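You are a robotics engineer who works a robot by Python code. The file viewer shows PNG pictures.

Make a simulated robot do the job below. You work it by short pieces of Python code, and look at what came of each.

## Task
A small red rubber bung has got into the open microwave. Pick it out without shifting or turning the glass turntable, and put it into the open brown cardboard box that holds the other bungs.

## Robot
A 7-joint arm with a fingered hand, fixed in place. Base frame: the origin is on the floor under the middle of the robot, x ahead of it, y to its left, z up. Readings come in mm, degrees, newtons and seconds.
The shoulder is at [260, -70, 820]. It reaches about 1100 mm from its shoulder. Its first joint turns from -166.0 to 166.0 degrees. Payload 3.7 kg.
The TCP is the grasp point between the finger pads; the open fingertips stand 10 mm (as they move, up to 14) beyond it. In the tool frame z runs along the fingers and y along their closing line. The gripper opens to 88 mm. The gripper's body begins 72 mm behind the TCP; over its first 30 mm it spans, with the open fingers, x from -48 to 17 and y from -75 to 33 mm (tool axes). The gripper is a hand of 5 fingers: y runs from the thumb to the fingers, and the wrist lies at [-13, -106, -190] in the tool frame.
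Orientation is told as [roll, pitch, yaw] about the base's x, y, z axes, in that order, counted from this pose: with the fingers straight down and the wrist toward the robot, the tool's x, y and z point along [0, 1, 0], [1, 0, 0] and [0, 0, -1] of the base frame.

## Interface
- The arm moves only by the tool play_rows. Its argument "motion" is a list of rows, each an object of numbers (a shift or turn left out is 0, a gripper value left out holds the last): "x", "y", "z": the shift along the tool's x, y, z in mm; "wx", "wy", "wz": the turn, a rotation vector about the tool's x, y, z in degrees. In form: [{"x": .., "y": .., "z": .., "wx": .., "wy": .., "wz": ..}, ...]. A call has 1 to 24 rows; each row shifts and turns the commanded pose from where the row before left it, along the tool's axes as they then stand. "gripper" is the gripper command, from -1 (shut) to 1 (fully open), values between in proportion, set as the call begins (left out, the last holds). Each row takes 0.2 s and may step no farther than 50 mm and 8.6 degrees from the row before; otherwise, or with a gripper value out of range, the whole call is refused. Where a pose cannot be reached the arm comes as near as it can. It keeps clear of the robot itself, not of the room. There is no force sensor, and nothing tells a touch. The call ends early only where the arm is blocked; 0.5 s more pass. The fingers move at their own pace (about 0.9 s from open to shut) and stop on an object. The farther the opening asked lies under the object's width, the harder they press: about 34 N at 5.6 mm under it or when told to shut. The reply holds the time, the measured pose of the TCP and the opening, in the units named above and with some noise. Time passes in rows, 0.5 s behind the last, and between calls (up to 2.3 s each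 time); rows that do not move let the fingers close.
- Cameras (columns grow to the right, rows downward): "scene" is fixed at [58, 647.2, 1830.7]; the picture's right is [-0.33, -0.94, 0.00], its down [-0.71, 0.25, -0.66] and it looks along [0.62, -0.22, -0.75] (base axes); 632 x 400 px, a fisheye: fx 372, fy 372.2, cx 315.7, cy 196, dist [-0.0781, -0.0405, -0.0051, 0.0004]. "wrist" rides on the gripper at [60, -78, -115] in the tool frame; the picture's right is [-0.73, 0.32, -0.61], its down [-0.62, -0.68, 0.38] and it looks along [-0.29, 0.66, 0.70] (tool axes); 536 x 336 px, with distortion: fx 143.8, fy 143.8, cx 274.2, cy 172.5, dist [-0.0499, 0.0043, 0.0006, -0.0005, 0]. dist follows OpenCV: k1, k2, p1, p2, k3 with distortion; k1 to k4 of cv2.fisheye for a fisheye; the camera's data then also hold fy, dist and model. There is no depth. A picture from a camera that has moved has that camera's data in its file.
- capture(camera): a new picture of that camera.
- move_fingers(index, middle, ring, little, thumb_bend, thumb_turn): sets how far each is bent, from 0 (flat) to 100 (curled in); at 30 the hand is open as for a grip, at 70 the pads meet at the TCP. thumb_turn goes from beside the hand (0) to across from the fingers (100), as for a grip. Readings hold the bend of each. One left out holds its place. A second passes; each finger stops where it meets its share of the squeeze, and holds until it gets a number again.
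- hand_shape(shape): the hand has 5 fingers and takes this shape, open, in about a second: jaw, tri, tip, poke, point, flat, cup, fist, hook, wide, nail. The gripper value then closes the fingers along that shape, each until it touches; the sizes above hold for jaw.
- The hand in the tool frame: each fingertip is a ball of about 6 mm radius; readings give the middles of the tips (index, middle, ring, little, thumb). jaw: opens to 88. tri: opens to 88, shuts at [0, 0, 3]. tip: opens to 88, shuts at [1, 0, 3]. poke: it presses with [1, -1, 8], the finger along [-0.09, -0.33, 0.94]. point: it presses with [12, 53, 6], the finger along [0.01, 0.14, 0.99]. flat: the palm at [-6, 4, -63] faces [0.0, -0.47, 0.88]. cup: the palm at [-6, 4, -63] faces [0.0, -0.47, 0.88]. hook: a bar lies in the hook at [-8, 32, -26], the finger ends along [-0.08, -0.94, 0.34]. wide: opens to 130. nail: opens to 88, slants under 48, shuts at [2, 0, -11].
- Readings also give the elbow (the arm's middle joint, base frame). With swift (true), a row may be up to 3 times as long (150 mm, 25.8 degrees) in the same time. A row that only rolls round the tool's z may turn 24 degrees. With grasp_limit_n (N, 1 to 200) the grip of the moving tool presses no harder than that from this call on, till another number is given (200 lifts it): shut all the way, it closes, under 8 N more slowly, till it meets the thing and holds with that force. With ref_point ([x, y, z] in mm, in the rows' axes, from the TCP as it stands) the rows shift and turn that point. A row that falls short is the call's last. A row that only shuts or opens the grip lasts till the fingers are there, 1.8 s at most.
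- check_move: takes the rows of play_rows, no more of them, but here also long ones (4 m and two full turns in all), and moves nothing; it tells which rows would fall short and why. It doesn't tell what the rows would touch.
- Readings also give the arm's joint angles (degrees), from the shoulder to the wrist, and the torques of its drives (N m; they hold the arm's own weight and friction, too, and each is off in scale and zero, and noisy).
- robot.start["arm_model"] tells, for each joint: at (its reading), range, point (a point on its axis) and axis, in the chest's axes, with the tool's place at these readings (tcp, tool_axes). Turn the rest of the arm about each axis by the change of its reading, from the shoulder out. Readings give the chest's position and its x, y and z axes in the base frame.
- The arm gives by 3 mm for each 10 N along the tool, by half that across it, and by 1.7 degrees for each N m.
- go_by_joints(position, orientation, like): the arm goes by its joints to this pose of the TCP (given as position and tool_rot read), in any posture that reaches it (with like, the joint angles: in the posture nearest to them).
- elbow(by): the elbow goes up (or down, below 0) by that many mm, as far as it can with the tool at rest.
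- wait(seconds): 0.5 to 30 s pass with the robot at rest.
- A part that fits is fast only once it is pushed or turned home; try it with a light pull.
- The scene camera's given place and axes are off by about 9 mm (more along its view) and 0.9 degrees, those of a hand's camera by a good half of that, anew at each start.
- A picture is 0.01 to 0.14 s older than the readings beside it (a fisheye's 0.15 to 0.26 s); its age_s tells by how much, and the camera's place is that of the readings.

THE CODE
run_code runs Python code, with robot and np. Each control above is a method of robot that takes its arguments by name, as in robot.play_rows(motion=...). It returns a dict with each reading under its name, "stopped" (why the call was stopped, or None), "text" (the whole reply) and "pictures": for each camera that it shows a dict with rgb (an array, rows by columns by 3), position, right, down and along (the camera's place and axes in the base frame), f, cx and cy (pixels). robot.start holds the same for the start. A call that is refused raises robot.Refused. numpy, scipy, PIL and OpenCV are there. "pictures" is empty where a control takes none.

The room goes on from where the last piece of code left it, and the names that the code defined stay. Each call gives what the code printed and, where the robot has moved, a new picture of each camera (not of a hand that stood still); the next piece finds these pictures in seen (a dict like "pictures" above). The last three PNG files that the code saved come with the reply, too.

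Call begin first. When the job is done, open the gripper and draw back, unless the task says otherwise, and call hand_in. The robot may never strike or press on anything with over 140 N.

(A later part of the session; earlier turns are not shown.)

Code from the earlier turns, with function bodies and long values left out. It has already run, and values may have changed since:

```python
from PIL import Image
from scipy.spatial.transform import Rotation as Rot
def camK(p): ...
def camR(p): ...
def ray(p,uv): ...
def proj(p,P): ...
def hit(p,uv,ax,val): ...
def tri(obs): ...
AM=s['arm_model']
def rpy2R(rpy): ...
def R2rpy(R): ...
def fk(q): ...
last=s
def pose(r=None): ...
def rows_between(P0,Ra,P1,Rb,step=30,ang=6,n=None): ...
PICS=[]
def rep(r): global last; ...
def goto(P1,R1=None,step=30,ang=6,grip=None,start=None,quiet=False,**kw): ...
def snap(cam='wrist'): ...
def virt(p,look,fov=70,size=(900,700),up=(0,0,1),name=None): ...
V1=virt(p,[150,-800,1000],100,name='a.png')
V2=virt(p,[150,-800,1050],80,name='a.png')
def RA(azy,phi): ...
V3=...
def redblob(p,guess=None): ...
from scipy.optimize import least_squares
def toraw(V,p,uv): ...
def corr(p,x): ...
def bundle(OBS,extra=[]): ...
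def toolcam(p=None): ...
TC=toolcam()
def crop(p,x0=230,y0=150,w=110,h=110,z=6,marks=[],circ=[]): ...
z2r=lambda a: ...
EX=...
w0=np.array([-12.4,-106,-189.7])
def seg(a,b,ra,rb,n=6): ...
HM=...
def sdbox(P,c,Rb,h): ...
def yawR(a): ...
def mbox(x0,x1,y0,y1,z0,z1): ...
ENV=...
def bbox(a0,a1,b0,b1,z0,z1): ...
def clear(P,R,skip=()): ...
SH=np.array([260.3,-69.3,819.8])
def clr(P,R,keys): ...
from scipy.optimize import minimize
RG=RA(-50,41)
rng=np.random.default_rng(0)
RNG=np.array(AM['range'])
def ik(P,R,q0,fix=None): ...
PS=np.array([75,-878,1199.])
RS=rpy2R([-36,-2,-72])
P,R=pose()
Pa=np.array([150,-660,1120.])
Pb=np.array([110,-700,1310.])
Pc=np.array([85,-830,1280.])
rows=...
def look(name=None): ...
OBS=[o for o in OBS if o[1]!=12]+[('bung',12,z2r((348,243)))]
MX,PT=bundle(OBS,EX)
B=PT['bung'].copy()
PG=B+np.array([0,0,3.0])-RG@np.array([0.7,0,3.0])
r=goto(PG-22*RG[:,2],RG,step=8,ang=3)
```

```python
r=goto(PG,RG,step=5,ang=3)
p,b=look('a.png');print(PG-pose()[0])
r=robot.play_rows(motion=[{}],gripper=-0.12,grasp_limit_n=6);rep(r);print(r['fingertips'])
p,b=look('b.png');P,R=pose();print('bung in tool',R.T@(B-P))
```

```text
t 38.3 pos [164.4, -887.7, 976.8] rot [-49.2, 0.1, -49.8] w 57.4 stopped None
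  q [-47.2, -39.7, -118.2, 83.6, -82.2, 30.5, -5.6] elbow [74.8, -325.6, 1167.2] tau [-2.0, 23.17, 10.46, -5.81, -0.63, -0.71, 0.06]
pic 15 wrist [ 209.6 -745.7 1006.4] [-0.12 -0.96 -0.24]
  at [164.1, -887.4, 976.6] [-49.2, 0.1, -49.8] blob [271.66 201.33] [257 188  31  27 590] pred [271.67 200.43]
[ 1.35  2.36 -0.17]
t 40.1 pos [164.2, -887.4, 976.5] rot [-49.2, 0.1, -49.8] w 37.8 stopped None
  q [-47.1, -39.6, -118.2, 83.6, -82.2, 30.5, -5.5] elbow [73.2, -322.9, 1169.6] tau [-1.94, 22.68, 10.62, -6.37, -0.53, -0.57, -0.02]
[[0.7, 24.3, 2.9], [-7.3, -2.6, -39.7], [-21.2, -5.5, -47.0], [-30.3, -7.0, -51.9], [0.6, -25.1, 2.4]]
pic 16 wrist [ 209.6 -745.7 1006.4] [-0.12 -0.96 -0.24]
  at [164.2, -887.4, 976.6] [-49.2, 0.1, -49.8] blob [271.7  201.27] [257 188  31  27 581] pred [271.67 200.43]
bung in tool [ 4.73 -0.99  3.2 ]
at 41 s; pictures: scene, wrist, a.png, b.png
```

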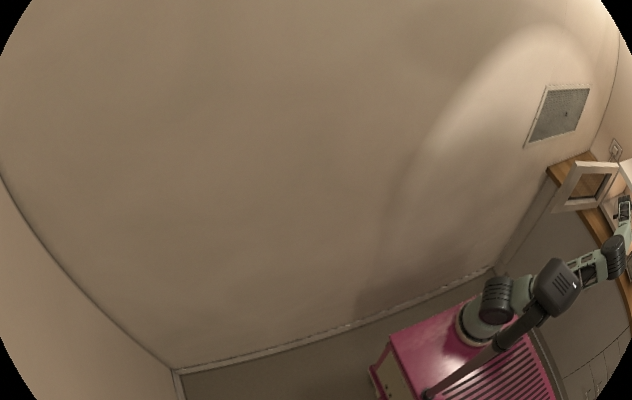

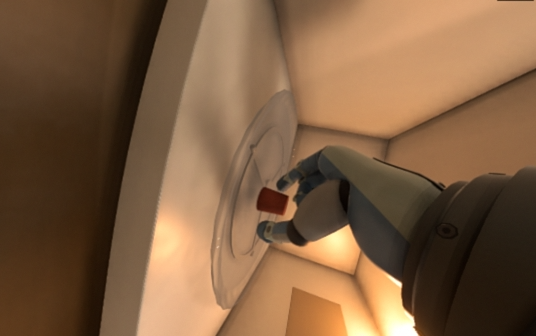

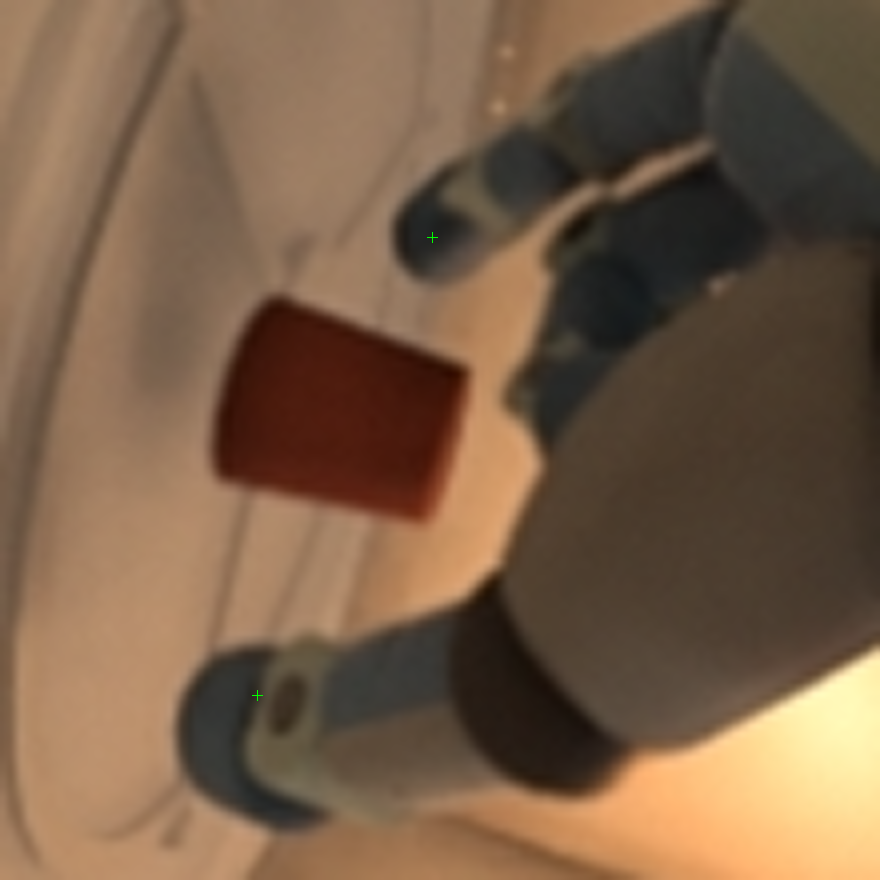

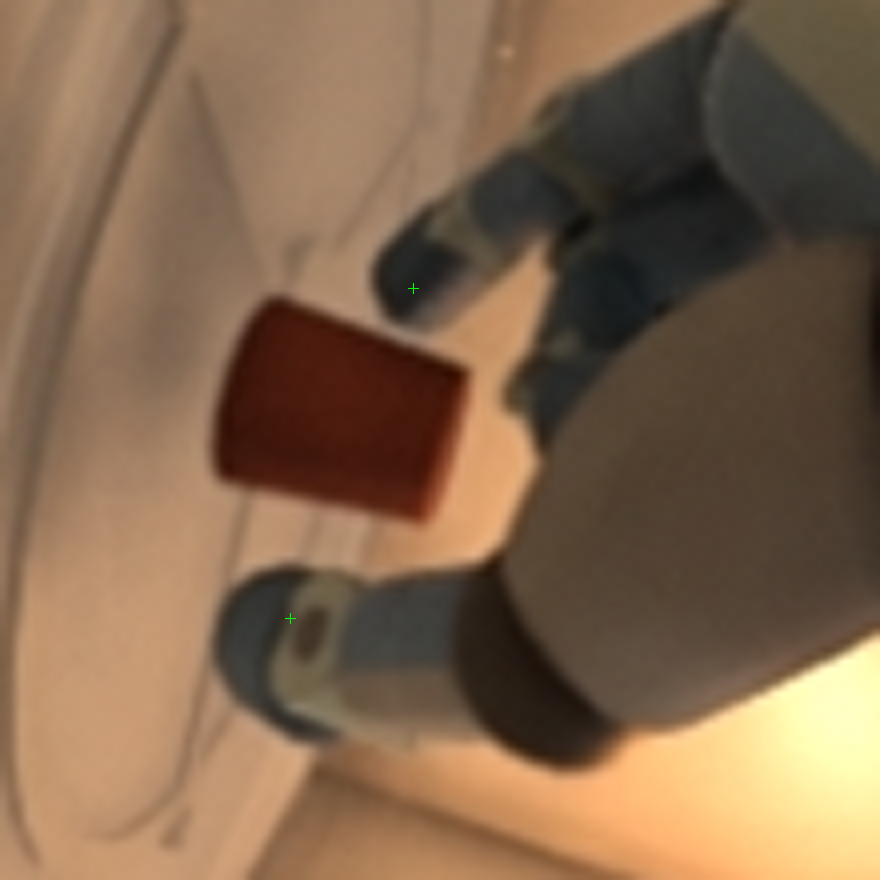

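```python
OBS+=[('bung',14,redblob(PICS[14])[0]),('bung',15,redblob(PICS[15])[0])]
MX,PT=bundle(OBS,EX);B=PT['bung'].copy()
PG=B+np.array([0,0,3.0])-RG@np.array([0.8,-0.3,2.8]);print('PG',PG)
P,R=pose();d=R.T@(PG-P)
r=robot.play_rows(motion=[dict(x=d[0]/2,y=d[1]/2,z=d[2]/2)]*2);rep(r)
p,b=look('a.png');P,R=pose();print('left',PG-P)
```

```text
mount [-4.66 -2.46  3.29 -0.18  0.34  0.18] [0.76 0.98 1.86 0.19 0.15 0.24] cost 22.43441031595728 216
backBL [  293.57 -1103.49   947.59] [ 2.48 14.41  3.88]
backBR [  -10.19 -1062.55   946.86] [ 6.35 14.21  4.72]
backTL [  290.51 -1105.13  1148.84] [ 4.   20.13  3.69]
boxBt [   63.83 -1089.2   1247.16] [ 3.34 13.46  3.64]
boxFb [ 115.24 -766.89 1177.26] [1.52 4.42 3.08]
boxFt [ 115.46 -764.89 1244.25] [1.53 4.04 2.29]
boxLb [ 257.47 -970.8  1180.26] [2.37 8.26 3.93]
bung [ 163.84 -885.91  971.05] [0.84 1.57 0.79]
cavBL [ 326.31 -800.33  949.11] [1.74 3.26 2.07]
cavBR [  22.88 -766.91  945.98] [1.7  2.34 1.62]
cavTL [ 327.08 -804.72 1149.33] [1.38 1.97 1.18]
cavTR [  17.95 -771.52 1146.69] [1.52 2.15 1.36]
PG [ 165.25 -885.11  976.49]
t 41.2 pos [164.2, -885.5, 976.5] rot [-49.2, 0.1, -49.8] w 38.1 stopped None
  q [-47.0, -39.4, -118.2, 84.0, -82.3, 30.4, -5.2] elbow [74.4, -320.9, 1166.7] tau [-2.33, 22.75, 10.59, -5.87, -0.46, -0.61, -0.05]
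pic 17 wrist [ 211.3 -744.9 1006.6] [-0.12 -0.96 -0.24]
  at [164.3, -885.6, 976.4] [-49.2, 0.1, -49.8] blob [271.82 201.63] [257 188  31  27 566] pred [271.64 202.24]
left [0.95 0.49 0.09]
at 42 s; pictures: scene, wrist, a.png
```

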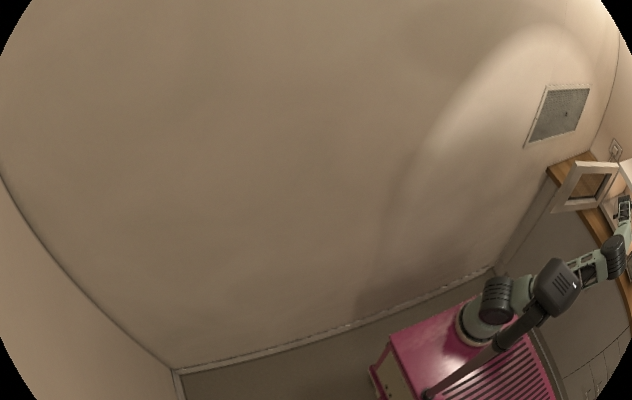

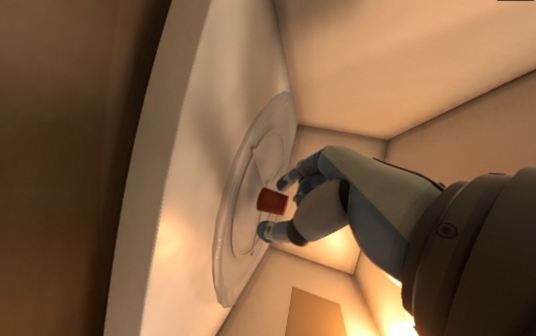

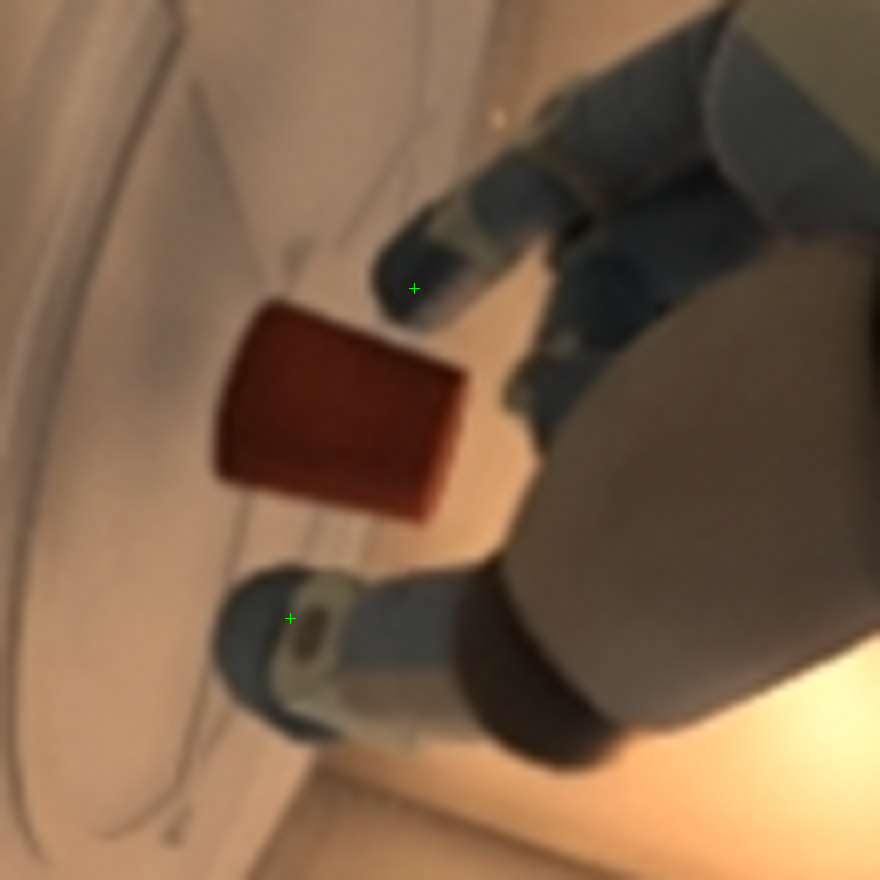

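```python
r=robot.play_rows(motion=[{}],gripper=-1,grasp_limit_n=6);rep(r);print(r['fingertips'],r['bend'])
p,b=look('a.png');print(last['grip_width'],last['fingertips'])
```

```text
t 43.0 pos [164.3, -885.6, 976.4] rot [-49.2, 0.1, -49.8] w 20.3 stopped None
  q [-47.0, -39.4, -118.1, 84.0, -82.3, 30.4, -5.3] elbow [74.4, -320.9, 1166.7] tau [-2.25, 22.65, 10.84, -5.88, -0.64, -0.6, -0.03]
[[-0.3, 17.3, 2.8], [-7.2, -3.5, -41.3], [-21.1, -5.3, -47.5], [-30.6, -7.3, -52.7], [0.3, -13.9, 3.0]] [60.0, 94.0, 96.0, 97.0, 63.0, 100.0]
pic 18 wrist [ 211.3 -745.  1006.6] [-0.12 -0.96 -0.24]
  at [164.3, -885.6, 976.5] [-49.2, 0.1, -49.8] blob [271.22 198.87] [257 188  31  24 412] pred [271.59 202.28]
19.8 [[-0.1, 16.0, 3.2], [-7.1, -2.7, -45.3], [-21.6, -5.9, -51.3], [-30.0, -5.4, -55.3], [0.9, -14.8, 2.0]]
at 44 s; pictures: scene, wrist, a.png
```

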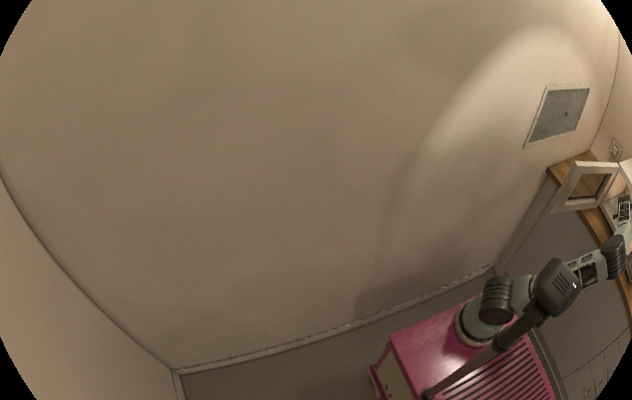

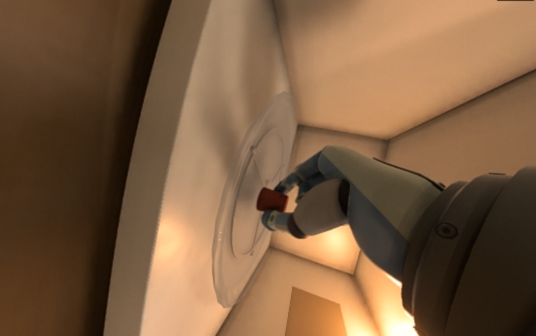

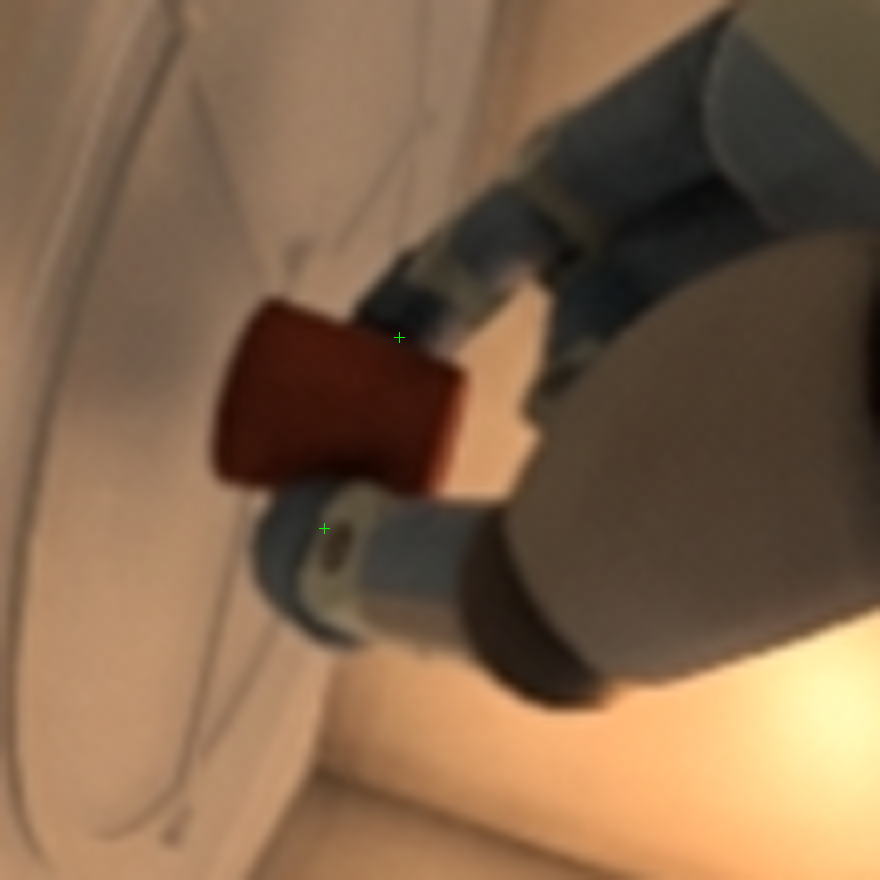

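```python
P,R=pose();PGrasp,RGrasp=P.copy(),R.copy()
r=goto(P+[0,0,10],R,step=2.5)
p,b=look('a.png');print(last['grip_width'],last['fingertips'])
```

```text
t 44.8 pos [165.0, -884.9, 986.0] rot [-49.2, 0.1, -49.8] w 19.8 stopped None
  q [-46.8, -39.4, -117.2, 83.0, -80.9, 31.3, -7.1] elbow [75.6, -319.0, 1169.1] tau [-2.03, 22.99, 10.1, -6.07, -0.62, -0.57, 0.07]
pic 19 wrist [ 211.1 -745.7 1016.6] [-0.12 -0.96 -0.24]
  at [164.9, -884.9, 985.9] [-49.2, 0.1, -49.8] blob [270.62 199.18] [257 188  31  24 448] pred [262.2  199.55]
19.8 [[-0.1, 16.0, 3.2], [-7.1, -2.4, -48.9], [-21.1, -5.2, -54.3], [-31.1, -4.7, -59.4], [0.9, -14.8, 2.0]]
at 45 s; pictures: scene, wrist, a.png
```

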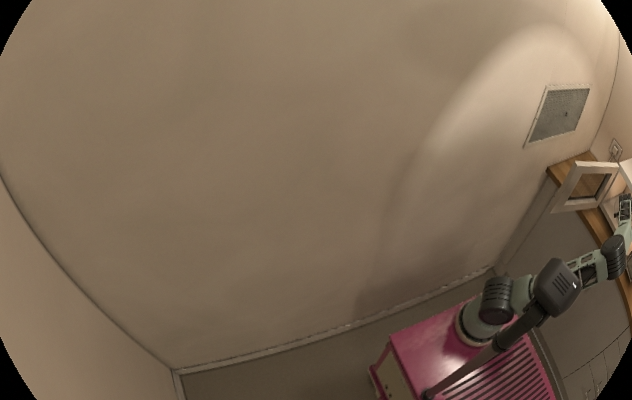

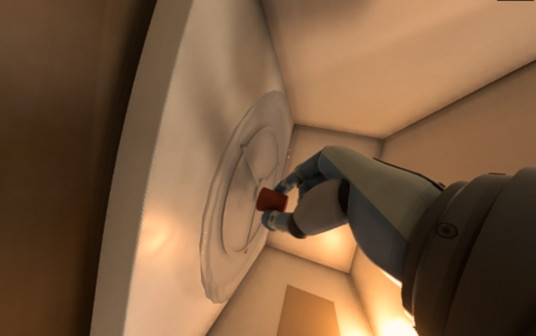

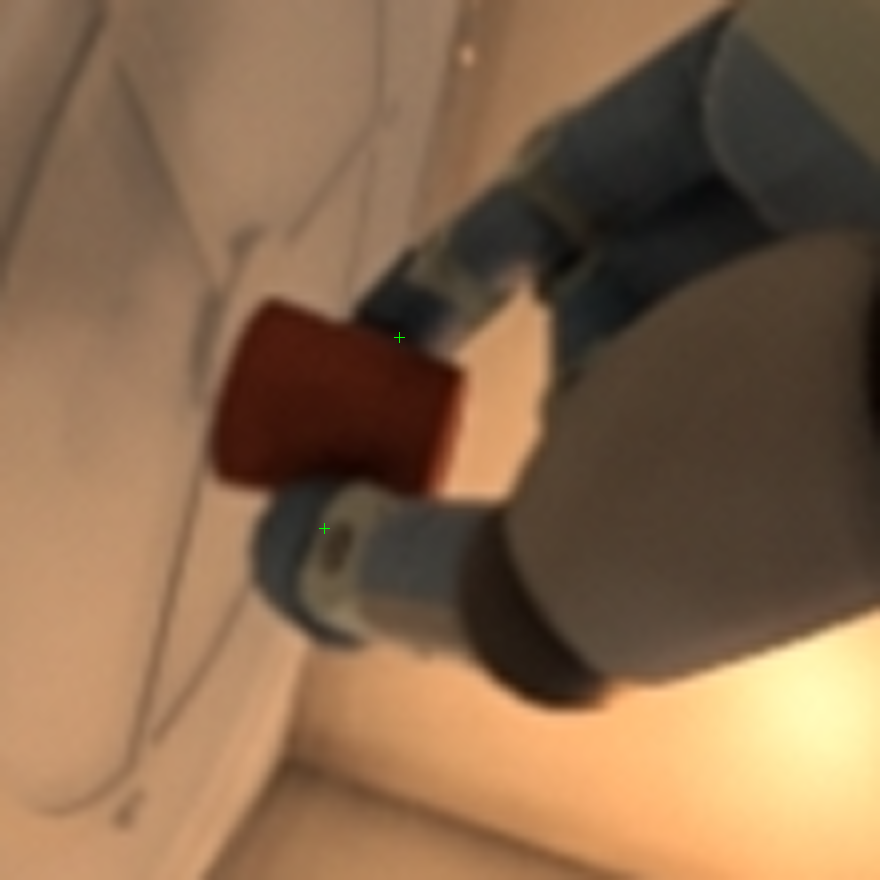

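```python
r=goto([171,-835,1004],RG,step=8)
p,b=look();print(last['grip_width'])
r=goto([183,-700,1025],RG,step=14)
p,b=look('a.png');print(last['grip_width'],last['fingertips'])
```

```text
t 47.2 pos [172.4, -835.7, 1001.4] rot [-48.9, -0.2, -50.3] w 19.8 stopped None
  q [-41.6, -32.4, -115.6, 91.0, -79.0, 28.6, -3.0] elbow [83.8, -274.5, 1203.7] tau [-2.33, 19.11, 9.85, -6.56, -0.43, -0.46, -0.05]
pic 20 wrist [ 219.6 -694.6 1033.7] [-0.13 -0.96 -0.24]
  at [172.4, -835.3, 1001.2] [-48.9, -0.2, -50.3] blob [270.63 199.1 ] [257 188  31  24 463] pred [262.08 192.45]
19.8
t 50.1 pos [182.2, -700.3, 1027.2] rot [-48.9, -0.3, -49.8] w 19.8 stopped None
  q [-11.6, -14.2, -96.2, 110.0, -64.6, 17.2, -5.8] elbow [150.4, -134.8, 1272.5] tau [-1.76, 7.49, 4.6, -6.84, -0.32, -0.54, -0.02]
pic 21 wrist [ 228.7 -558.9 1056.6] [-0.12 -0.96 -0.23]
  at [182.1, -699.8, 1027.0] [-48.9, -0.3, -49.8] blob [269.75 198.61] [258 189  30  22 378] pred [270.88 182.55]
19.4 [[-0.1, 16.0, 3.2], [-7.1, -2.4, -48.9], [-21.6, -5.8, -54.9], [-31.1, -4.7, -59.4], [-0.8, -14.9, 1.9]]
at 51 s; pictures: scene, wrist, a.png
```

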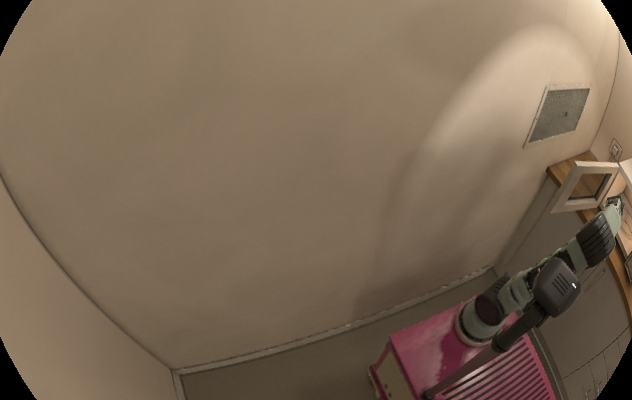

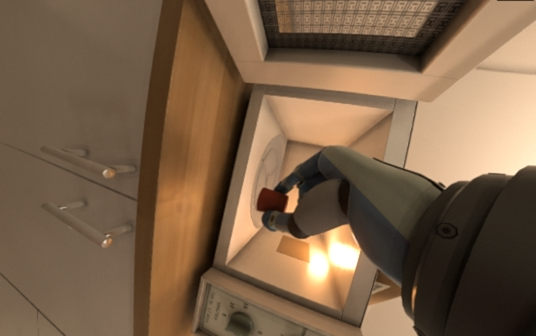

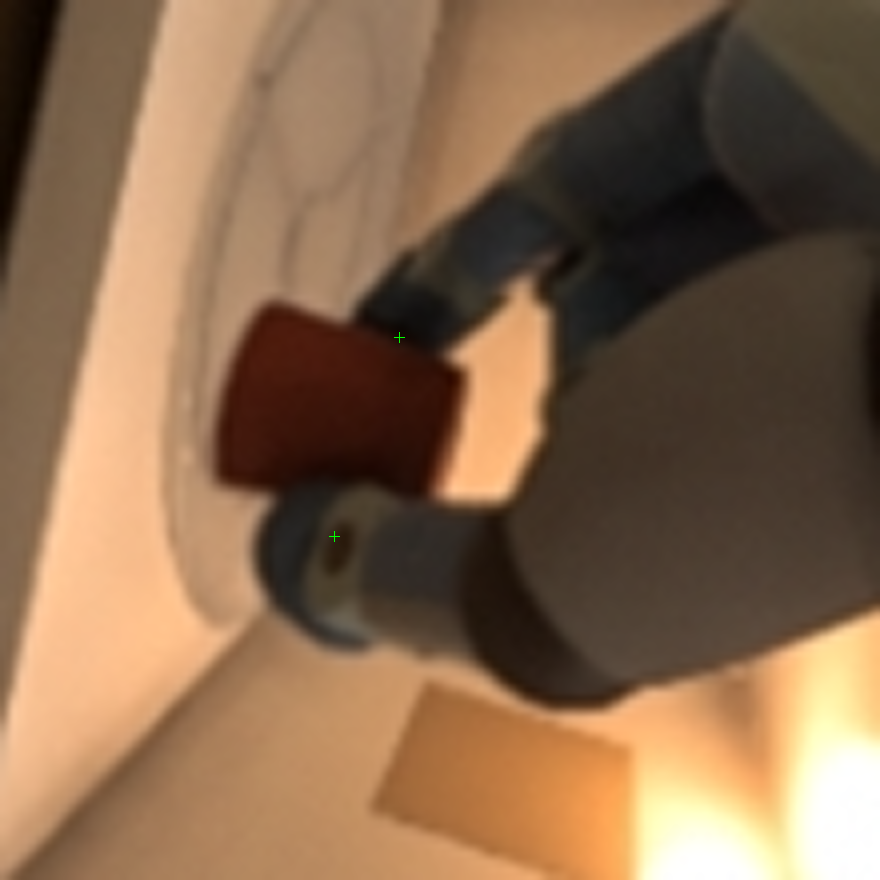

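```python
r=goto([160,-680,1180],RG,step=18)
r=goto([130,-690,1310],RA(-62,44),step=18,ang=3)
p,b=look();print(last['grip_width'])
pc=corr(p,MX);VB1=virt(pc,[90,-900,1200],70,name='a.png');iB1=len(PICS)-1
r=goto([30,-720,1320],RA(-72,48),step=18,ang=3)
p,b=look();print(last['grip_width'])
pc=corr(p,MX);VB2=virt(pc,[90,-900,1200],70,name='b.png');iB2=len(PICS)-1
```

```text
t 52.8 pos [160.3, -681.8, 1179.7] rot [-49.1, 0.1, -50.2] w 19.4 stopped None
  q [-2.0, -23.2, -74.6, 93.1, -52.4, 40.9, -26.6] elbow [90.1, -117.1, 1254.7] tau [-2.06, 8.4, 7.44, -6.72, -0.55, -0.83, 0.03]
t 54.7 pos [132.2, -688.3, 1311.1] rot [-46.0, 0.1, -62.0] w 19.4 stopped None
  q [-23.2, -20.8, -90.4, 65.2, -49.7, 63.2, -29.7] elbow [127.6, -172.6, 1256.7] tau [-1.64, 12.13, 5.88, -5.49, -0.71, -0.98, 0.01]
pic 22 wrist [ 205.9 -560.3 1348. ] [-0.31 -0.91 -0.28]
  at [132.2, -688.3, 1310.8] [-46.1, 0.1, -62.0] blob [270.69 199.41] [257 188  30  24 467] pred [186.61 132.86]
19.4
t 56.9 pos [27.1, -718.8, 1318.4] rot [-42.0, -0.1, -71.7] w 19.4 stopped None
  q [-37.4, -28.7, -102.2, 47.2, -56.7, 72.6, -31.3] elbow [99.4, -243.1, 1227.3] tau [-1.6, 18.42, 6.72, -4.03, -0.66, -0.97, 0.01]
pic 23 wrist [ 118.  -607.  1364.2] [-0.44 -0.84 -0.32]
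  at [27.2, -719.0, 1318.2] [-42.0, 0.0, -71.8] blob [270.17 198.72] [257 188  30  23 439] pred [163.21  86.79]
19.4
at 57 s; pictures: scene, wrist, a.png, b.png
```

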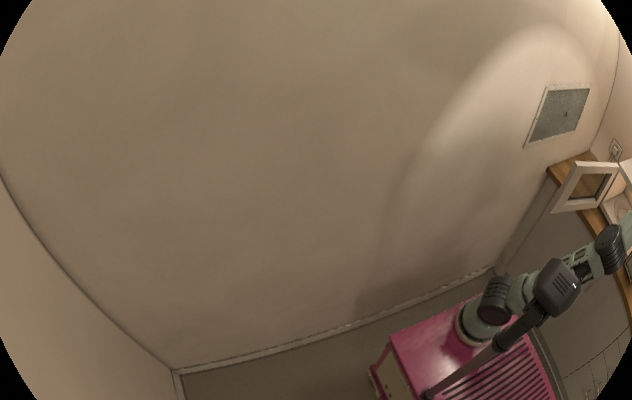

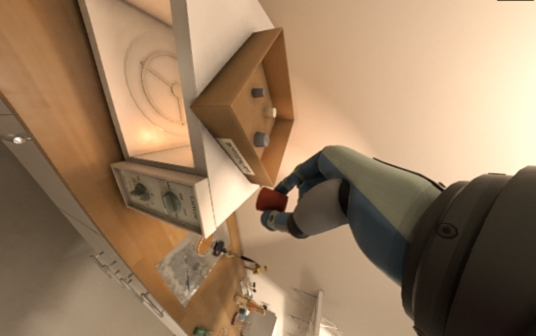

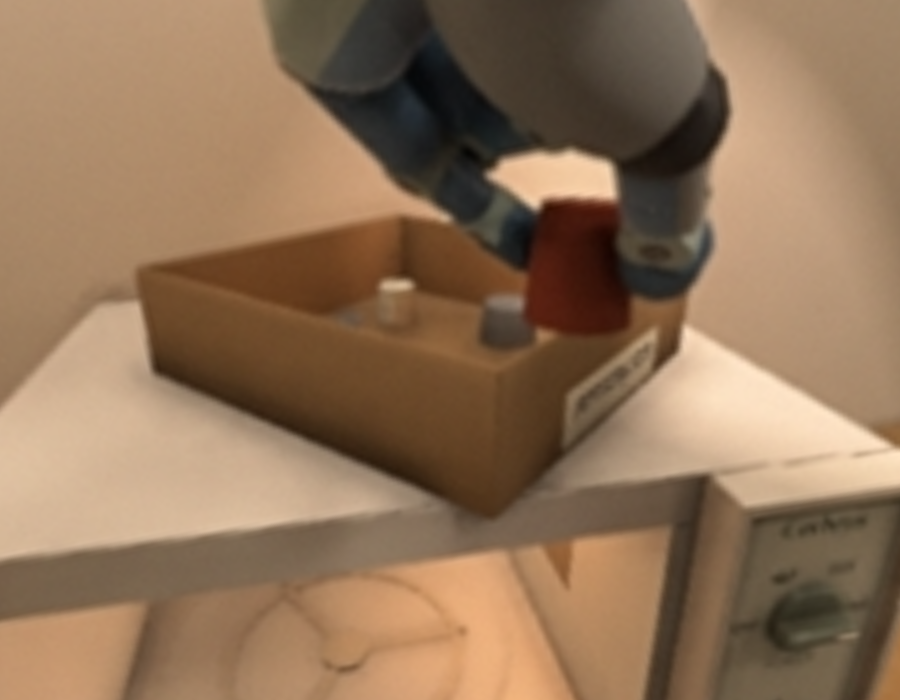

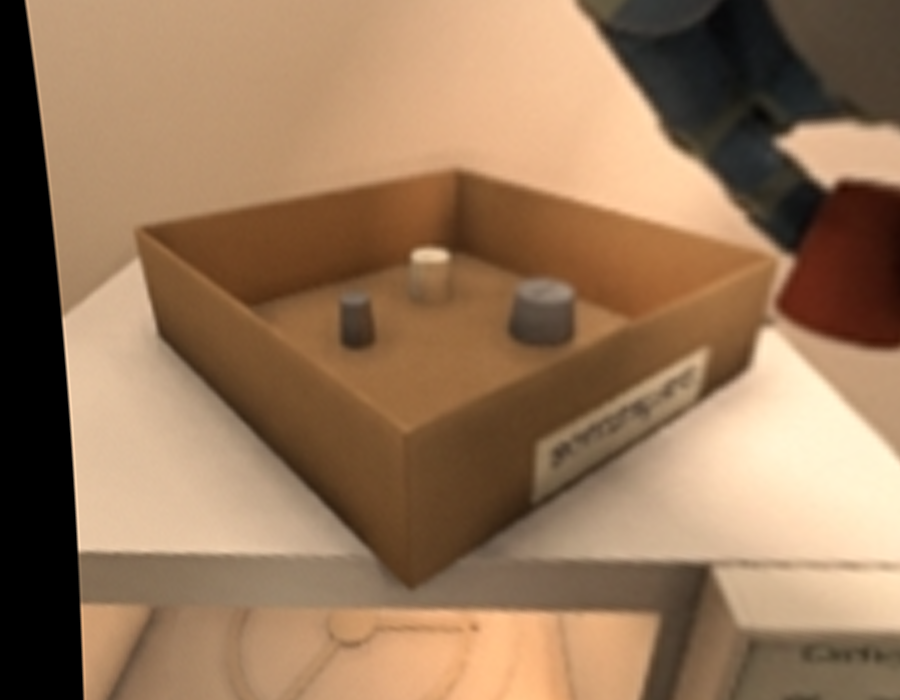

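```python
for i,V,d in[(iB1,VB1,dict(boxFb=(492,520),boxFt=(498,370),boxLt=(137,269),boxLb=(154,370),boxBt=(400,215),boxRb=(680,350),whiteT=(396,286),greyT=(507,301))),
             (iB2,VB2,dict(boxFb=(412,590),boxFt=(408,434),boxLt=(135,230),boxLb=(159,335),boxBt=(457,169),boxRb=(752,369),boxRt=(777,255),whiteT=(430,255),greyT=(544,290),smallT=(355,299)))]:
    for k,uv in d.items():OBS.append((k,i,toraw(V,corr(PICS[i],MX),uv)))
for i,V,d in[(1,V1,dict(boxLt=(349,164),boxRt=(577,163),whiteT=(448,176),greyT=(496,184))),(2,V2,dict(boxRt=(707,120),boxRb=(686,188),whiteT=(509,121),greyT=(573,143),smallT=(467,140))),(3,V3,dict(boxLt=(233,238),whiteT=(445,247),greyT=(533,280),smallT=(394,290)))]:
    for k,uv in d.items():OBS.append((k,i,toraw(V,PICS[i],uv)))
MX2,PT2=bundle(OBS,EX)
# floor height from the feet of the bungs (foot centre lies under top centre)
for k,uv in dict(smallT=(358,340),greyT=(542,332),whiteT=(431,298)).items():
    T=PT2[k];r_=ray(VB2,uv);t=np.linalg.norm(T[:2]-VB2['position'][:2])/np.linalg.norm(r_[:2]);print(k,VB2['position']+t*r_)
```

```text
mount [-4.94 -2.61  2.79 -0.13  0.39 -0.09] [0.72 0.93 1.64 0.17 0.14 0.19] cost 29.94368550979646 290
backBL [  294.51 -1102.9    947.15] [ 2.44 14.37  3.88]
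backBR [   -9.47 -1062.78   947.69] [ 6.28 14.21  4.66]
backTL [  292.38 -1104.85  1148.52] [ 3.92 20.16  3.65]
boxBt [   65.99 -1094.46  1246.55] [ 2.68 11.45  2.92]
boxFb [ 116.47 -766.02 1177.6 ] [1.15 2.7  2.25]
boxFt [ 116.33 -765.49 1244.69] [1.23 2.9  1.79]
boxLb [ 259.57 -968.86 1180.68] [1.88 5.48 2.73]
boxLt [ 257.89 -965.23 1246.64] [1.93 5.03 1.98]
boxRb [ -75.6  -895.36 1181.41] [4.88 7.3  3.95]
boxRt [ -82.26 -907.53 1242.26] [ 6.05 10.48  3.63]
bung [ 164.3  -885.58  971.16] [0.85 1.59 0.79]
cavBL [ 326.69 -799.78  948.4 ] [1.69 3.2  2.04]
cavBR [  22.96 -766.9   946.69] [1.68 2.24 1.57]
cavTL [ 328.25 -804.09 1148.79] [1.3  1.98 1.07]
cavTR [  18.81 -771.59 1147.45] [1.46 2.05 1.26]
greyT [  28.94 -952.48 1206.95] [2.76 7.62 3.22]
smallT [ 139.59 -943.22 1209.7 ] [ 1.56 11.65  4.99]
whiteT [   92.73 -1013.62  1208.96] [2.   8.59 3.12]
smallT [ 139.32 -943.24 1185.91]
greyT [  28.33 -952.32 1180.98]
whiteT [   91.84 -1013.56  1179.46]
at 57 s; pictures: none, as the robot has not moved
```

```python
Fc=np.array([116.4,-765.7,0]);u1=np.array([0.577,-0.817,0]);u2=np.array([-0.817,-0.577,0])
ENV.update(wallL=bbox(0,245,0,4,1178,1246),wallR=bbox(0,4,0,232,1178,1246),small=(np.array([139.5,-938,1196.]),np.eye(3),np.array([10,15,15])),grey=(np.array([29,-952,1195.]),np.eye(3),np.array([19,22,13])))
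Bt=RGrasp.T@(B-PGrasp);upT=RGrasp.T@[0,0,1];print('bung in tool',Bt,upT)
HM['bung']=[(Bt,18)]
HC=np.array([c for v in HM.values() for c,r in v]);HR=np.array([r for v in HM.values() for c,r in v])
def lowest(R):
    a=R@upT;return (R@Bt)[2]-13.7*a[2]-12.3*np.sqrt(max(0,1-a[2]**2))
for maxt,maxr in[(8,870),(14,870),(20,870)]:
    best=None
    for it in range(14):
        def mk(v):
            R=Rot.from_rotvec(np.radians([v[3],v[4],0])).as_matrix()@RA(v[2],41);return np.array([v[0],v[1],1182.5-lowest(R)]),R
        def cost(v):
            P,R=mk(v);c=clr(P,R,['wallL','wallR','small','grey']).min()
            return -c+2*max(0,np.linalg.norm(P+R@w0-SH)-maxr)+3*max(0,np.hypot(v[3],v[4])-maxt)
        so=minimize(cost,[70+rng.normal()*15,-875+rng.normal()*10,-75+rng.normal()*15,rng.normal()*5,-8+rng.normal()*5],method='Powell')
        so=minimize(cost,so.x,method='Nelder-Mead',options=dict(maxfev=1500))
        if best is None or so.fun<best.fun:best=so
    P,R=mk(best.x);print(maxt,maxr,best.x,P,round(-best.fun,1),'rpy',R2rpy(R),'reach',np.linalg.norm(P+R@w0-SH).round(),clear(P,R,('top',)))
```

```text
bung in tool [ 3.76 -0.06  3.98] [-0.76 -0.   -0.65]
8 870 [543.08 760.42  92.91   6.9   -4.23] [ 543.08  760.42 1203.15] 1385.7 rpy [-53.6   -6.67  93.18] reach 870.0 [(np.float64(1385.2), 'j6', 'panel'), (np.float64(1386.0), 'housing', 'wallL'), (np.float64(1386.0), 'housing', 'wallR')]
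14 870 [ 114.59  686.61 -140.05   -2.81   13.44] [ 114.59  686.61 1203.97] 1383.0 rpy [ -55.58  -12.08 -139.36] reach 870.0 [(np.float64(1360.2), 'palm', 'panel'), (np.float64(1383.0), 'palm', 'wallL'), (np.float64(1383.0), 'palm', 'wallR')]
20 870 [660.08 698.16  70.31  -0.33 -20.  ] [ 660.08  698.16 1204.52] 1408.0 rpy [-68.02  -6.31  71.37] reach 870.0 [(np.float64(1408.0), 'j6', 'wallL'), (np.float64(1408.0), 'j6', 'wallR'), (np.float64(1411.6), 'housing', 'panel')]
at 57 s; pictures: none, as the robot has not moved
```

```python
for maxt,maxr in[(8,870),(14,870),(20,870)]:
    best=None
    for it in range(14):
        def mk(v):
            R=Rot.from_rotvec(np.radians([v[3],v[4],0])).as_matrix()@RA(v[2],41);return np.array([v[0],v[1],1182.5-lowest(R)]),R
        def cost(v):
            P,R=mk(v);c=clr(P,R,['wallL','wallR','small','grey']).min()
            return -c+2*max(0,np.linalg.norm(P+R@w0-SH)-maxr)+3*max(0,np.hypot(v[3],v[4])-maxt)+5*max(0,45-(P-Fc)@u1)+5*max(0,45-(P-Fc)@u2)
        x0=np.array([70+rng.normal()*15,-875+rng.normal()*10,-75+rng.normal()*15,rng.normal()*5,-8+rng.normal()*5])
        for k in range(2):
            so=minimize(cost,x0,method='Nelder-Mead',options=dict(maxfev=900,initial_simplex=np.vstack([x0,x0+np.eye(5)*5])));x0=so.x
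        if best is None or so.fun<best.fun:best=so
    P,R=mk(best.x);print(maxt,maxr,best.x,P,round(-best.fun,1),'rpy',R2rpy(R),'reach',np.linalg.norm(P+R@w0-SH).round(),clear(P,R,('top',)))
```

```text
8 870 [  65.22 -877.45  -80.23    0.08   -8.  ] [  65.22 -877.45 1203.29] 17.0 rpy [-41.1   -1.27 -80.32] reach 870.0 [(np.float64(17.0), 'cam', 'wallL'), (np.float64(17.1), 'thumb', 'wallR'), (np.float64(24.2), 'index', 'grey')]
14 870 [  72.07 -878.4   -77.29   -0.91  -13.97] [  72.07 -878.4  1204.22] 19.3 rpy [-35.55  -3.93 -77.75] reach 870.0 [(np.float64(19.3), 'cam', 'wallL'), (np.float64(19.3), 'thumb', 'wallR'), (np.float64(26.5), 'index', 'small')]
20 870 [  76.16 -879.9   -78.65   -3.64  -19.66] [  76.16 -879.9  1204.9 ] 21.6 rpy [-30.34  -7.31 -79.86] reach 870.0 [(np.float64(21.6), 'cam', 'wallL'), (np.float64(21.6), 'thumb', 'wallR'), (np.float64(29.6), 'index', 'small')]
at 57 s; pictures: none, as the robot has not moved
```

```python
PS=np.array([72,-878,1204.2]);RS=rpy2R([-35.55,-3.93,-77.75])
WP=[np.array(a,float) for a in([75,-770,1305],[80,-815,1282],[76,-845,1248],[73,-866,1220])]+[PS]
for a,b_ in zip(WP[:-1],WP[1:]):
    for t in(0,.33,.67,1):
        P=a+(b_-a)*t;print(P,np.linalg.norm(P+RS@w0-SH).round(),[(float(c),k,e) for c,k,e in clear(P,RS,('top',))])
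P,R=pose()
rows=rows_between(P,R,WP[0],RS,30)
for a,b_ in zip(WP[:-1],WP[1:]):rows+=rows_between(a,RS,b_,RS,25)
print(robot.check_move(motion=rows)['text'])
```

```text
[  75. -770. 1305.] 861.0 [(39.1, 'bung', 'wallR'), (47.4, 'bung', 'wallL'), (113.1, 'bung', 'right')]
[  76.65 -784.85 1297.41] 865.0 [(28.5, 'bung', 'wallR'), (42.7, 'bung', 'wallL'), (107.7, 'bung', 'right')]
[  78.35 -800.15 1289.59] 869.0 [(20.3, 'bung', 'wallR'), (42.1, 'bung', 'wallL'), (102.5, 'bung', 'right')]
[  80. -815. 1282.] 874.0 [(16.5, 'bung', 'wallR'), (43.7, 'bung', 'wallL'), (97.8, 'bung', 'right')]
[  80. -815. 1282.] 874.0 [(16.5, 'bung', 'wallR'), (43.7, 'bung', 'wallL'), (97.8, 'bung', 'right')]
[  78.68 -824.9  1270.78] 873.0 [(12.2, 'bung', 'wallR'), (41.7, 'thumb', 'wallL'), (88.6, 'bung', 'right')]
[  77.32 -835.1  1259.22] 873.0 [(1.1, 'thumb', 'wallR'), (36.8, 'thumb', 'wallL'), (79.5, 'bung', 'right')]
[  76. -845. 1248.] 872.0 [(-0.8, 'thumb', 'wallR'), (31.7, 'thumb', 'wallL'), (68.8, 'index', 'grey')]
[  76. -845. 1248.] 872.0 [(-0.8, 'thumb', 'wallR'), (31.7, 'thumb', 'wallL'), (68.8, 'index', 'grey')]
[  75.01 -851.93 1238.76] 872.0 [(0.9, 'thumb', 'wallR'), (28.9, 'thumb', 'wallL'), (58.7, 'index', 'grey')]
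[  73.99 -859.07 1229.24] 871.0 [(4.6, 'thumb', 'wallR'), (26.2, 'thumb', 'wallL'), (48.9, 'index', 'grey')]
[  73. -866. 1220.] 870.0 [(9.7, 'thumb', 'wallR'), (23.7, 'thumb', 'wallL'), (40.3, 'index', 'grey')]
[  73. -866. 1220.] 870.0 [(9.7, 'thumb', 'wallR'), (23.7, 'thumb', 'wallL'), (40.3, 'index', 'grey')]
[  72.67 -869.96 1214.79] 870.0 [(12.7, 'thumb', 'wallR'), (22.0, 'thumb', 'wallL'), (36.1, 'index', 'grey')]
[  72.33 -874.04 1209.41] 870.0 [(15.9, 'thumb', 'wallR'), (20.3, 'thumb', 'wallL'), (31.1, 'index', 'small')]
[  72.  -878.  1204.2] 870.0 [(18.9, 'thumb', 'wallR'), (19.1, 'thumb', 'wallL'), (26.7, 'index', 'small')]
every row is in reach
fingertips at the last pose, as now bent (base frame): [[74.0, -896.0, 1203.0], [94.0, -870.0, 1248.0], [85.0, -869.0, 1261.0], [80.0, -869.0, 1271.0], [68.0, -865.0, 1200.0]]
at 57 s; pictures: scene, wrist
```

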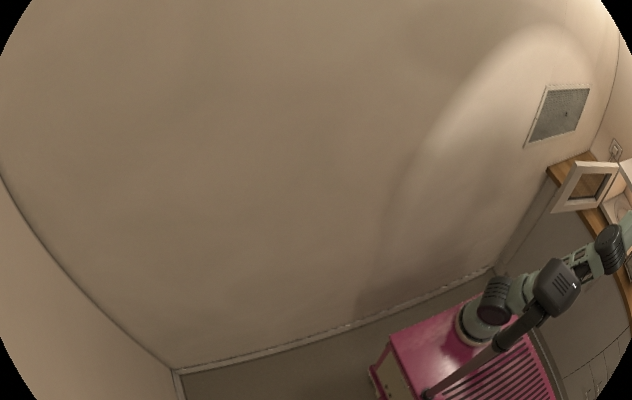

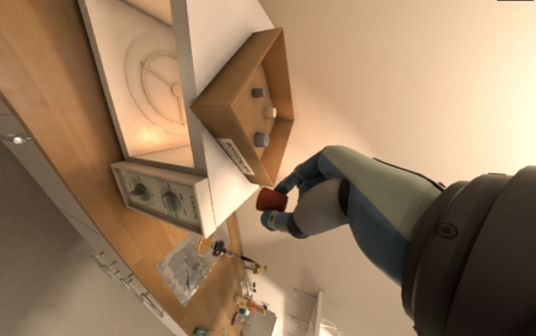

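```python
def mk2(v,z):return np.array([v[0],v[1],z]),rpy2R(v[2:5])
def info(P,R):return f"{P} {R2rpy(R)} reach {np.linalg.norm(P+R@w0-SH):.0f} {[(float(c),k,e) for c,k,e in clear(P,R,('top',))][:2]}"
prev=np.array([72,-878,-35.55,-3.93,-77.75]);WPS=[(PS,RS)]
for z in(1222,1242,1265,1295):
    def cost(v):
        P,R=mk2(v,z);c=min(clr(P,R,['wallL','wallR','small','grey']).min(),28)
        return -c+2*max(0,np.linalg.norm(P+R@w0-SH)-868)+0.004*np.sum((v[:2]-prev[:2])**2)+0.02*np.sum((v[2:]-prev[2:])**2)
    x0=prev.copy()
    for k in range(3):x0=minimize(cost,x0,method='Nelder-Mead',options=dict(maxfev=900,initial_simplex=np.vstack([x0,x0+np.eye(5)*4]))).x
    prev=x0;WPS.insert(0,mk2(x0,z))
WPS.insert(0,(np.array([85,-740,1310.]),WPS[0][1]))
from scipy.spatial.transform import Slerp
for (Pa,Ra),(Pb,Rb2) in zip(WPS[:-1],WPS[1:]):
    sl=Slerp([0,1],Rot.from_matrix([Ra,Rb2]))
    for t in(0,.33,.67):print(info(Pa+(Pb-Pa)*t,sl(t).as_matrix()))
print(info(PS,RS))
P,R=pose();rows=[]
for (Pa,Ra),(Pb,Rb2) in zip([(P,R)]+WPS[:-1],WPS):rows+=rows_between(Pa,Ra,Pb,Rb2,30)
print(len(rows),robot.check_move(motion=rows)['text'])
```

```text
[  85. -740. 1310.] [-37.43 -20.91 -77.29] reach 786 [(51.6, 'bung', 'wallR'), (52.0, 'bung', 'wallL')]
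[  84.29 -784.88 1305.05] [-37.43 -20.91 -77.29] reach 811 [(36.0, 'bung', 'wallR'), (45.5, 'bung', 'wallL')]
[  83.57 -831.11 1299.95] [-37.43 -20.91 -77.29] reach 839 [(33.1, 'thumb', 'wallR'), (53.6, 'thumb', 'wallL')]
[  82.86 -875.99 1295.  ] [-37.43 -20.91 -77.29] reach 868 [(45.7, 'thumb', 'wallR'), (62.8, 'thumb', 'wallL')]
[  82.59 -877.56 1285.1 ] [-36.75 -19.56 -77.52] reach 868 [(40.6, 'thumb', 'wallR'), (56.7, 'thumb', 'wallL')]
[  82.31 -879.18 1274.9 ] [-36.05 -18.18 -77.73] reach 868 [(36.0, 'thumb', 'wallR'), (50.9, 'thumb', 'wallL')]
[  82.04 -880.75 1265.  ] [-35.39 -16.83 -77.91] reach 868 [(32.0, 'thumb', 'wallR'), (45.9, 'thumb', 'wallL')]
[  81.84 -881.9  1257.41] [-34.91 -15.84 -78.07] reach 868 [(29.6, 'thumb', 'wallR'), (42.2, 'thumb', 'wallL')]
[  81.64 -883.09 1249.59] [-34.42 -14.81 -78.23] reach 868 [(28.2, 'thumb', 'wallR'), (38.6, 'thumb', 'wallL')]
[  81.43 -884.24 1242.  ] [-33.96 -13.82 -78.37] reach 868 [(28.0, 'thumb', 'wallR'), (35.1, 'thumb', 'wallL')]
[  80.93 -884.85 1235.4 ] [-33.5  -12.93 -78.47] reach 868 [(28.2, 'thumb', 'wallR'), (32.3, 'thumb', 'wallL')]
[  80.41 -885.47 1228.6 ] [-33.03 -12.02 -78.56] reach 868 [(27.4, 'thumb', 'wallR'), (29.6, 'thumb', 'wallL')]
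[  79.9  -886.08 1222.  ] [-32.59 -11.13 -78.64] reach 868 [(27.0, 'cam', 'wallL'), (27.0, 'thumb', 'wallR')]
[  77.3  -883.41 1216.13] [-33.58  -8.76 -78.3 ] reach 869 [(24.3, 'cam', 'wallL'), (24.3, 'thumb', 'wallR')]
[  74.61 -880.67 1210.07] [-34.59  -6.31 -78.  ] reach 869 [(21.6, 'thumb', 'wallL'), (21.8, 'thumb', 'wallR')]
[  72.  -878.  1204.2] [-35.55  -3.93 -77.75] reach 870 [(18.9, 'thumb', 'wallR'), (19.1, 'thumb', 'wallL')]
15 every row is in reach
fingertips at the last pose, as now bent (base frame): [[75.0, -895.0, 1203.0], [94.0, -870.0, 1248.0], [86.0, -868.0, 1261.0], [80.0, -869.0, 1271.0], [69.0, -865.0, 1200.0]]
at 57 s; pictures: scene, wrist
```

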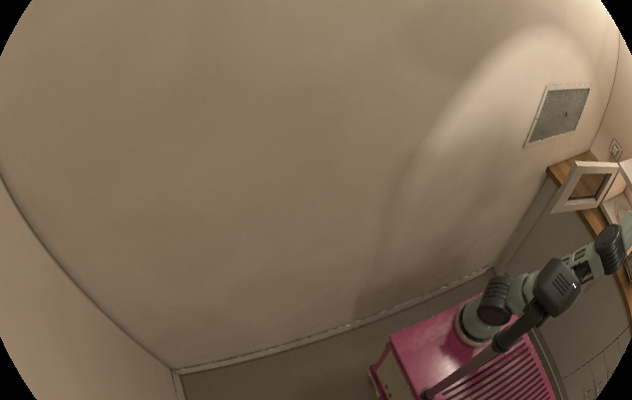

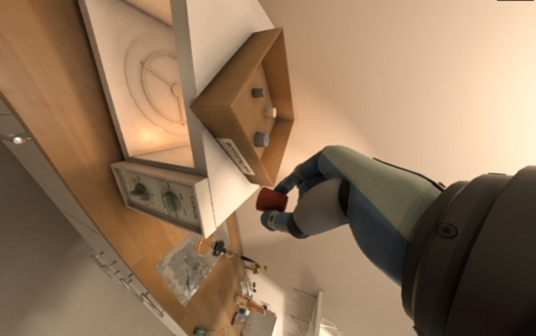

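```python
for k,(Pw,Rw) in enumerate(WPS[:4]):
    r=goto(Pw,Rw,step=12,ang=2.5)
    if r['stopped']:break
    if k in(1,3):
        p,b=look();print(last['grip_width'],info(*pose()))
        pc=corr(p,MX2);V=virt(pc,[80,-890,1200],100,name='a.png' if k==1 else 'b.png')
        if k==1:VB3,iB3=V,len(PICS)-1
        else:VB4,iB4=V,len(PICS)-1
```

```text
t 59.7 pos [85.2, -741.4, 1310.3] rot [-37.2, -20.8, -77.1] w 19.4 stopped None
  q [-26.8, -22.0, -100.1, 65.3, -56.5, 49.1, -3.3] elbow [116.4, -191.4, 1249.5] tau [-1.81, 14.25, 6.7, -6.04, -0.47, -0.98, 0.04]
t 62.6 pos [83.2, -876.4, 1296.8] rot [-37.3, -21.0, -77.5] w 20.1 stopped None
  q [-60.8, -39.5, -113.0, 32.8, -71.0, 58.3, -11.9] elbow [144.8, -358.8, 1167.8] tau [-1.72, 24.98, 5.26, -3.43, -0.67, -1.15, 0.08]
pic 24 wrist [ 177.9 -760.6 1320.6] [-0.48 -0.87 -0.12]
  at [83.2, -876.5, 1296.6] [-37.3, -21.0, -77.5] blob [270.23 199.21] [257 189  31  22 443] pred [  0.6  185.08]
19.5 [  83.2 -876.5 1296.6] [-37.3 -21.  -77.5] reach 869 [(47.2, 'thumb', 'wallR'), (64.2, 'thumb', 'wallL')]
t 64.1 pos [80.7, -878.7, 1263.4] rot [-35.6, -17.0, -78.2] w 19.5 stopped None
  q [-59.7, -40.4, -112.8, 35.2, -70.0, 60.4, -11.8] elbow [133.4, -361.6, 1163.4] tau [-2.26, 24.69, 6.2, -3.93, -0.67, -0.93, -0.04]
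t 64.9 pos [81.3, -884.2, 1241.3] rot [-33.9, -13.5, -78.2] w 19.5 stopped None
  q [-61.2, -42.2, -112.7, 33.1, -69.4, 63.5, -14.0] elbow [134.3, -371.3, 1154.1] tau [-2.48, 25.86, 6.18, -3.89, -0.46, -0.93, -0.04]
pic 25 wrist [ 175.9 -772.9 1283.7] [-0.46 -0.85 -0.25]
  at [81.5, -884.3, 1241.4] [-33.9, -13.5, -78.2] blob [270.49 199.  ] [257 188  31  23 458] pred [ 69.09 170.65]
19.5 [  81.5 -884.3 1241.4] [-33.9 -13.5 -78.2] reach 869 [(28.0, 'thumb', 'wallR'), (35.0, 'thumb', 'wallL')]
at 65 s; pictures: scene, wrist, a.png, b.png
```

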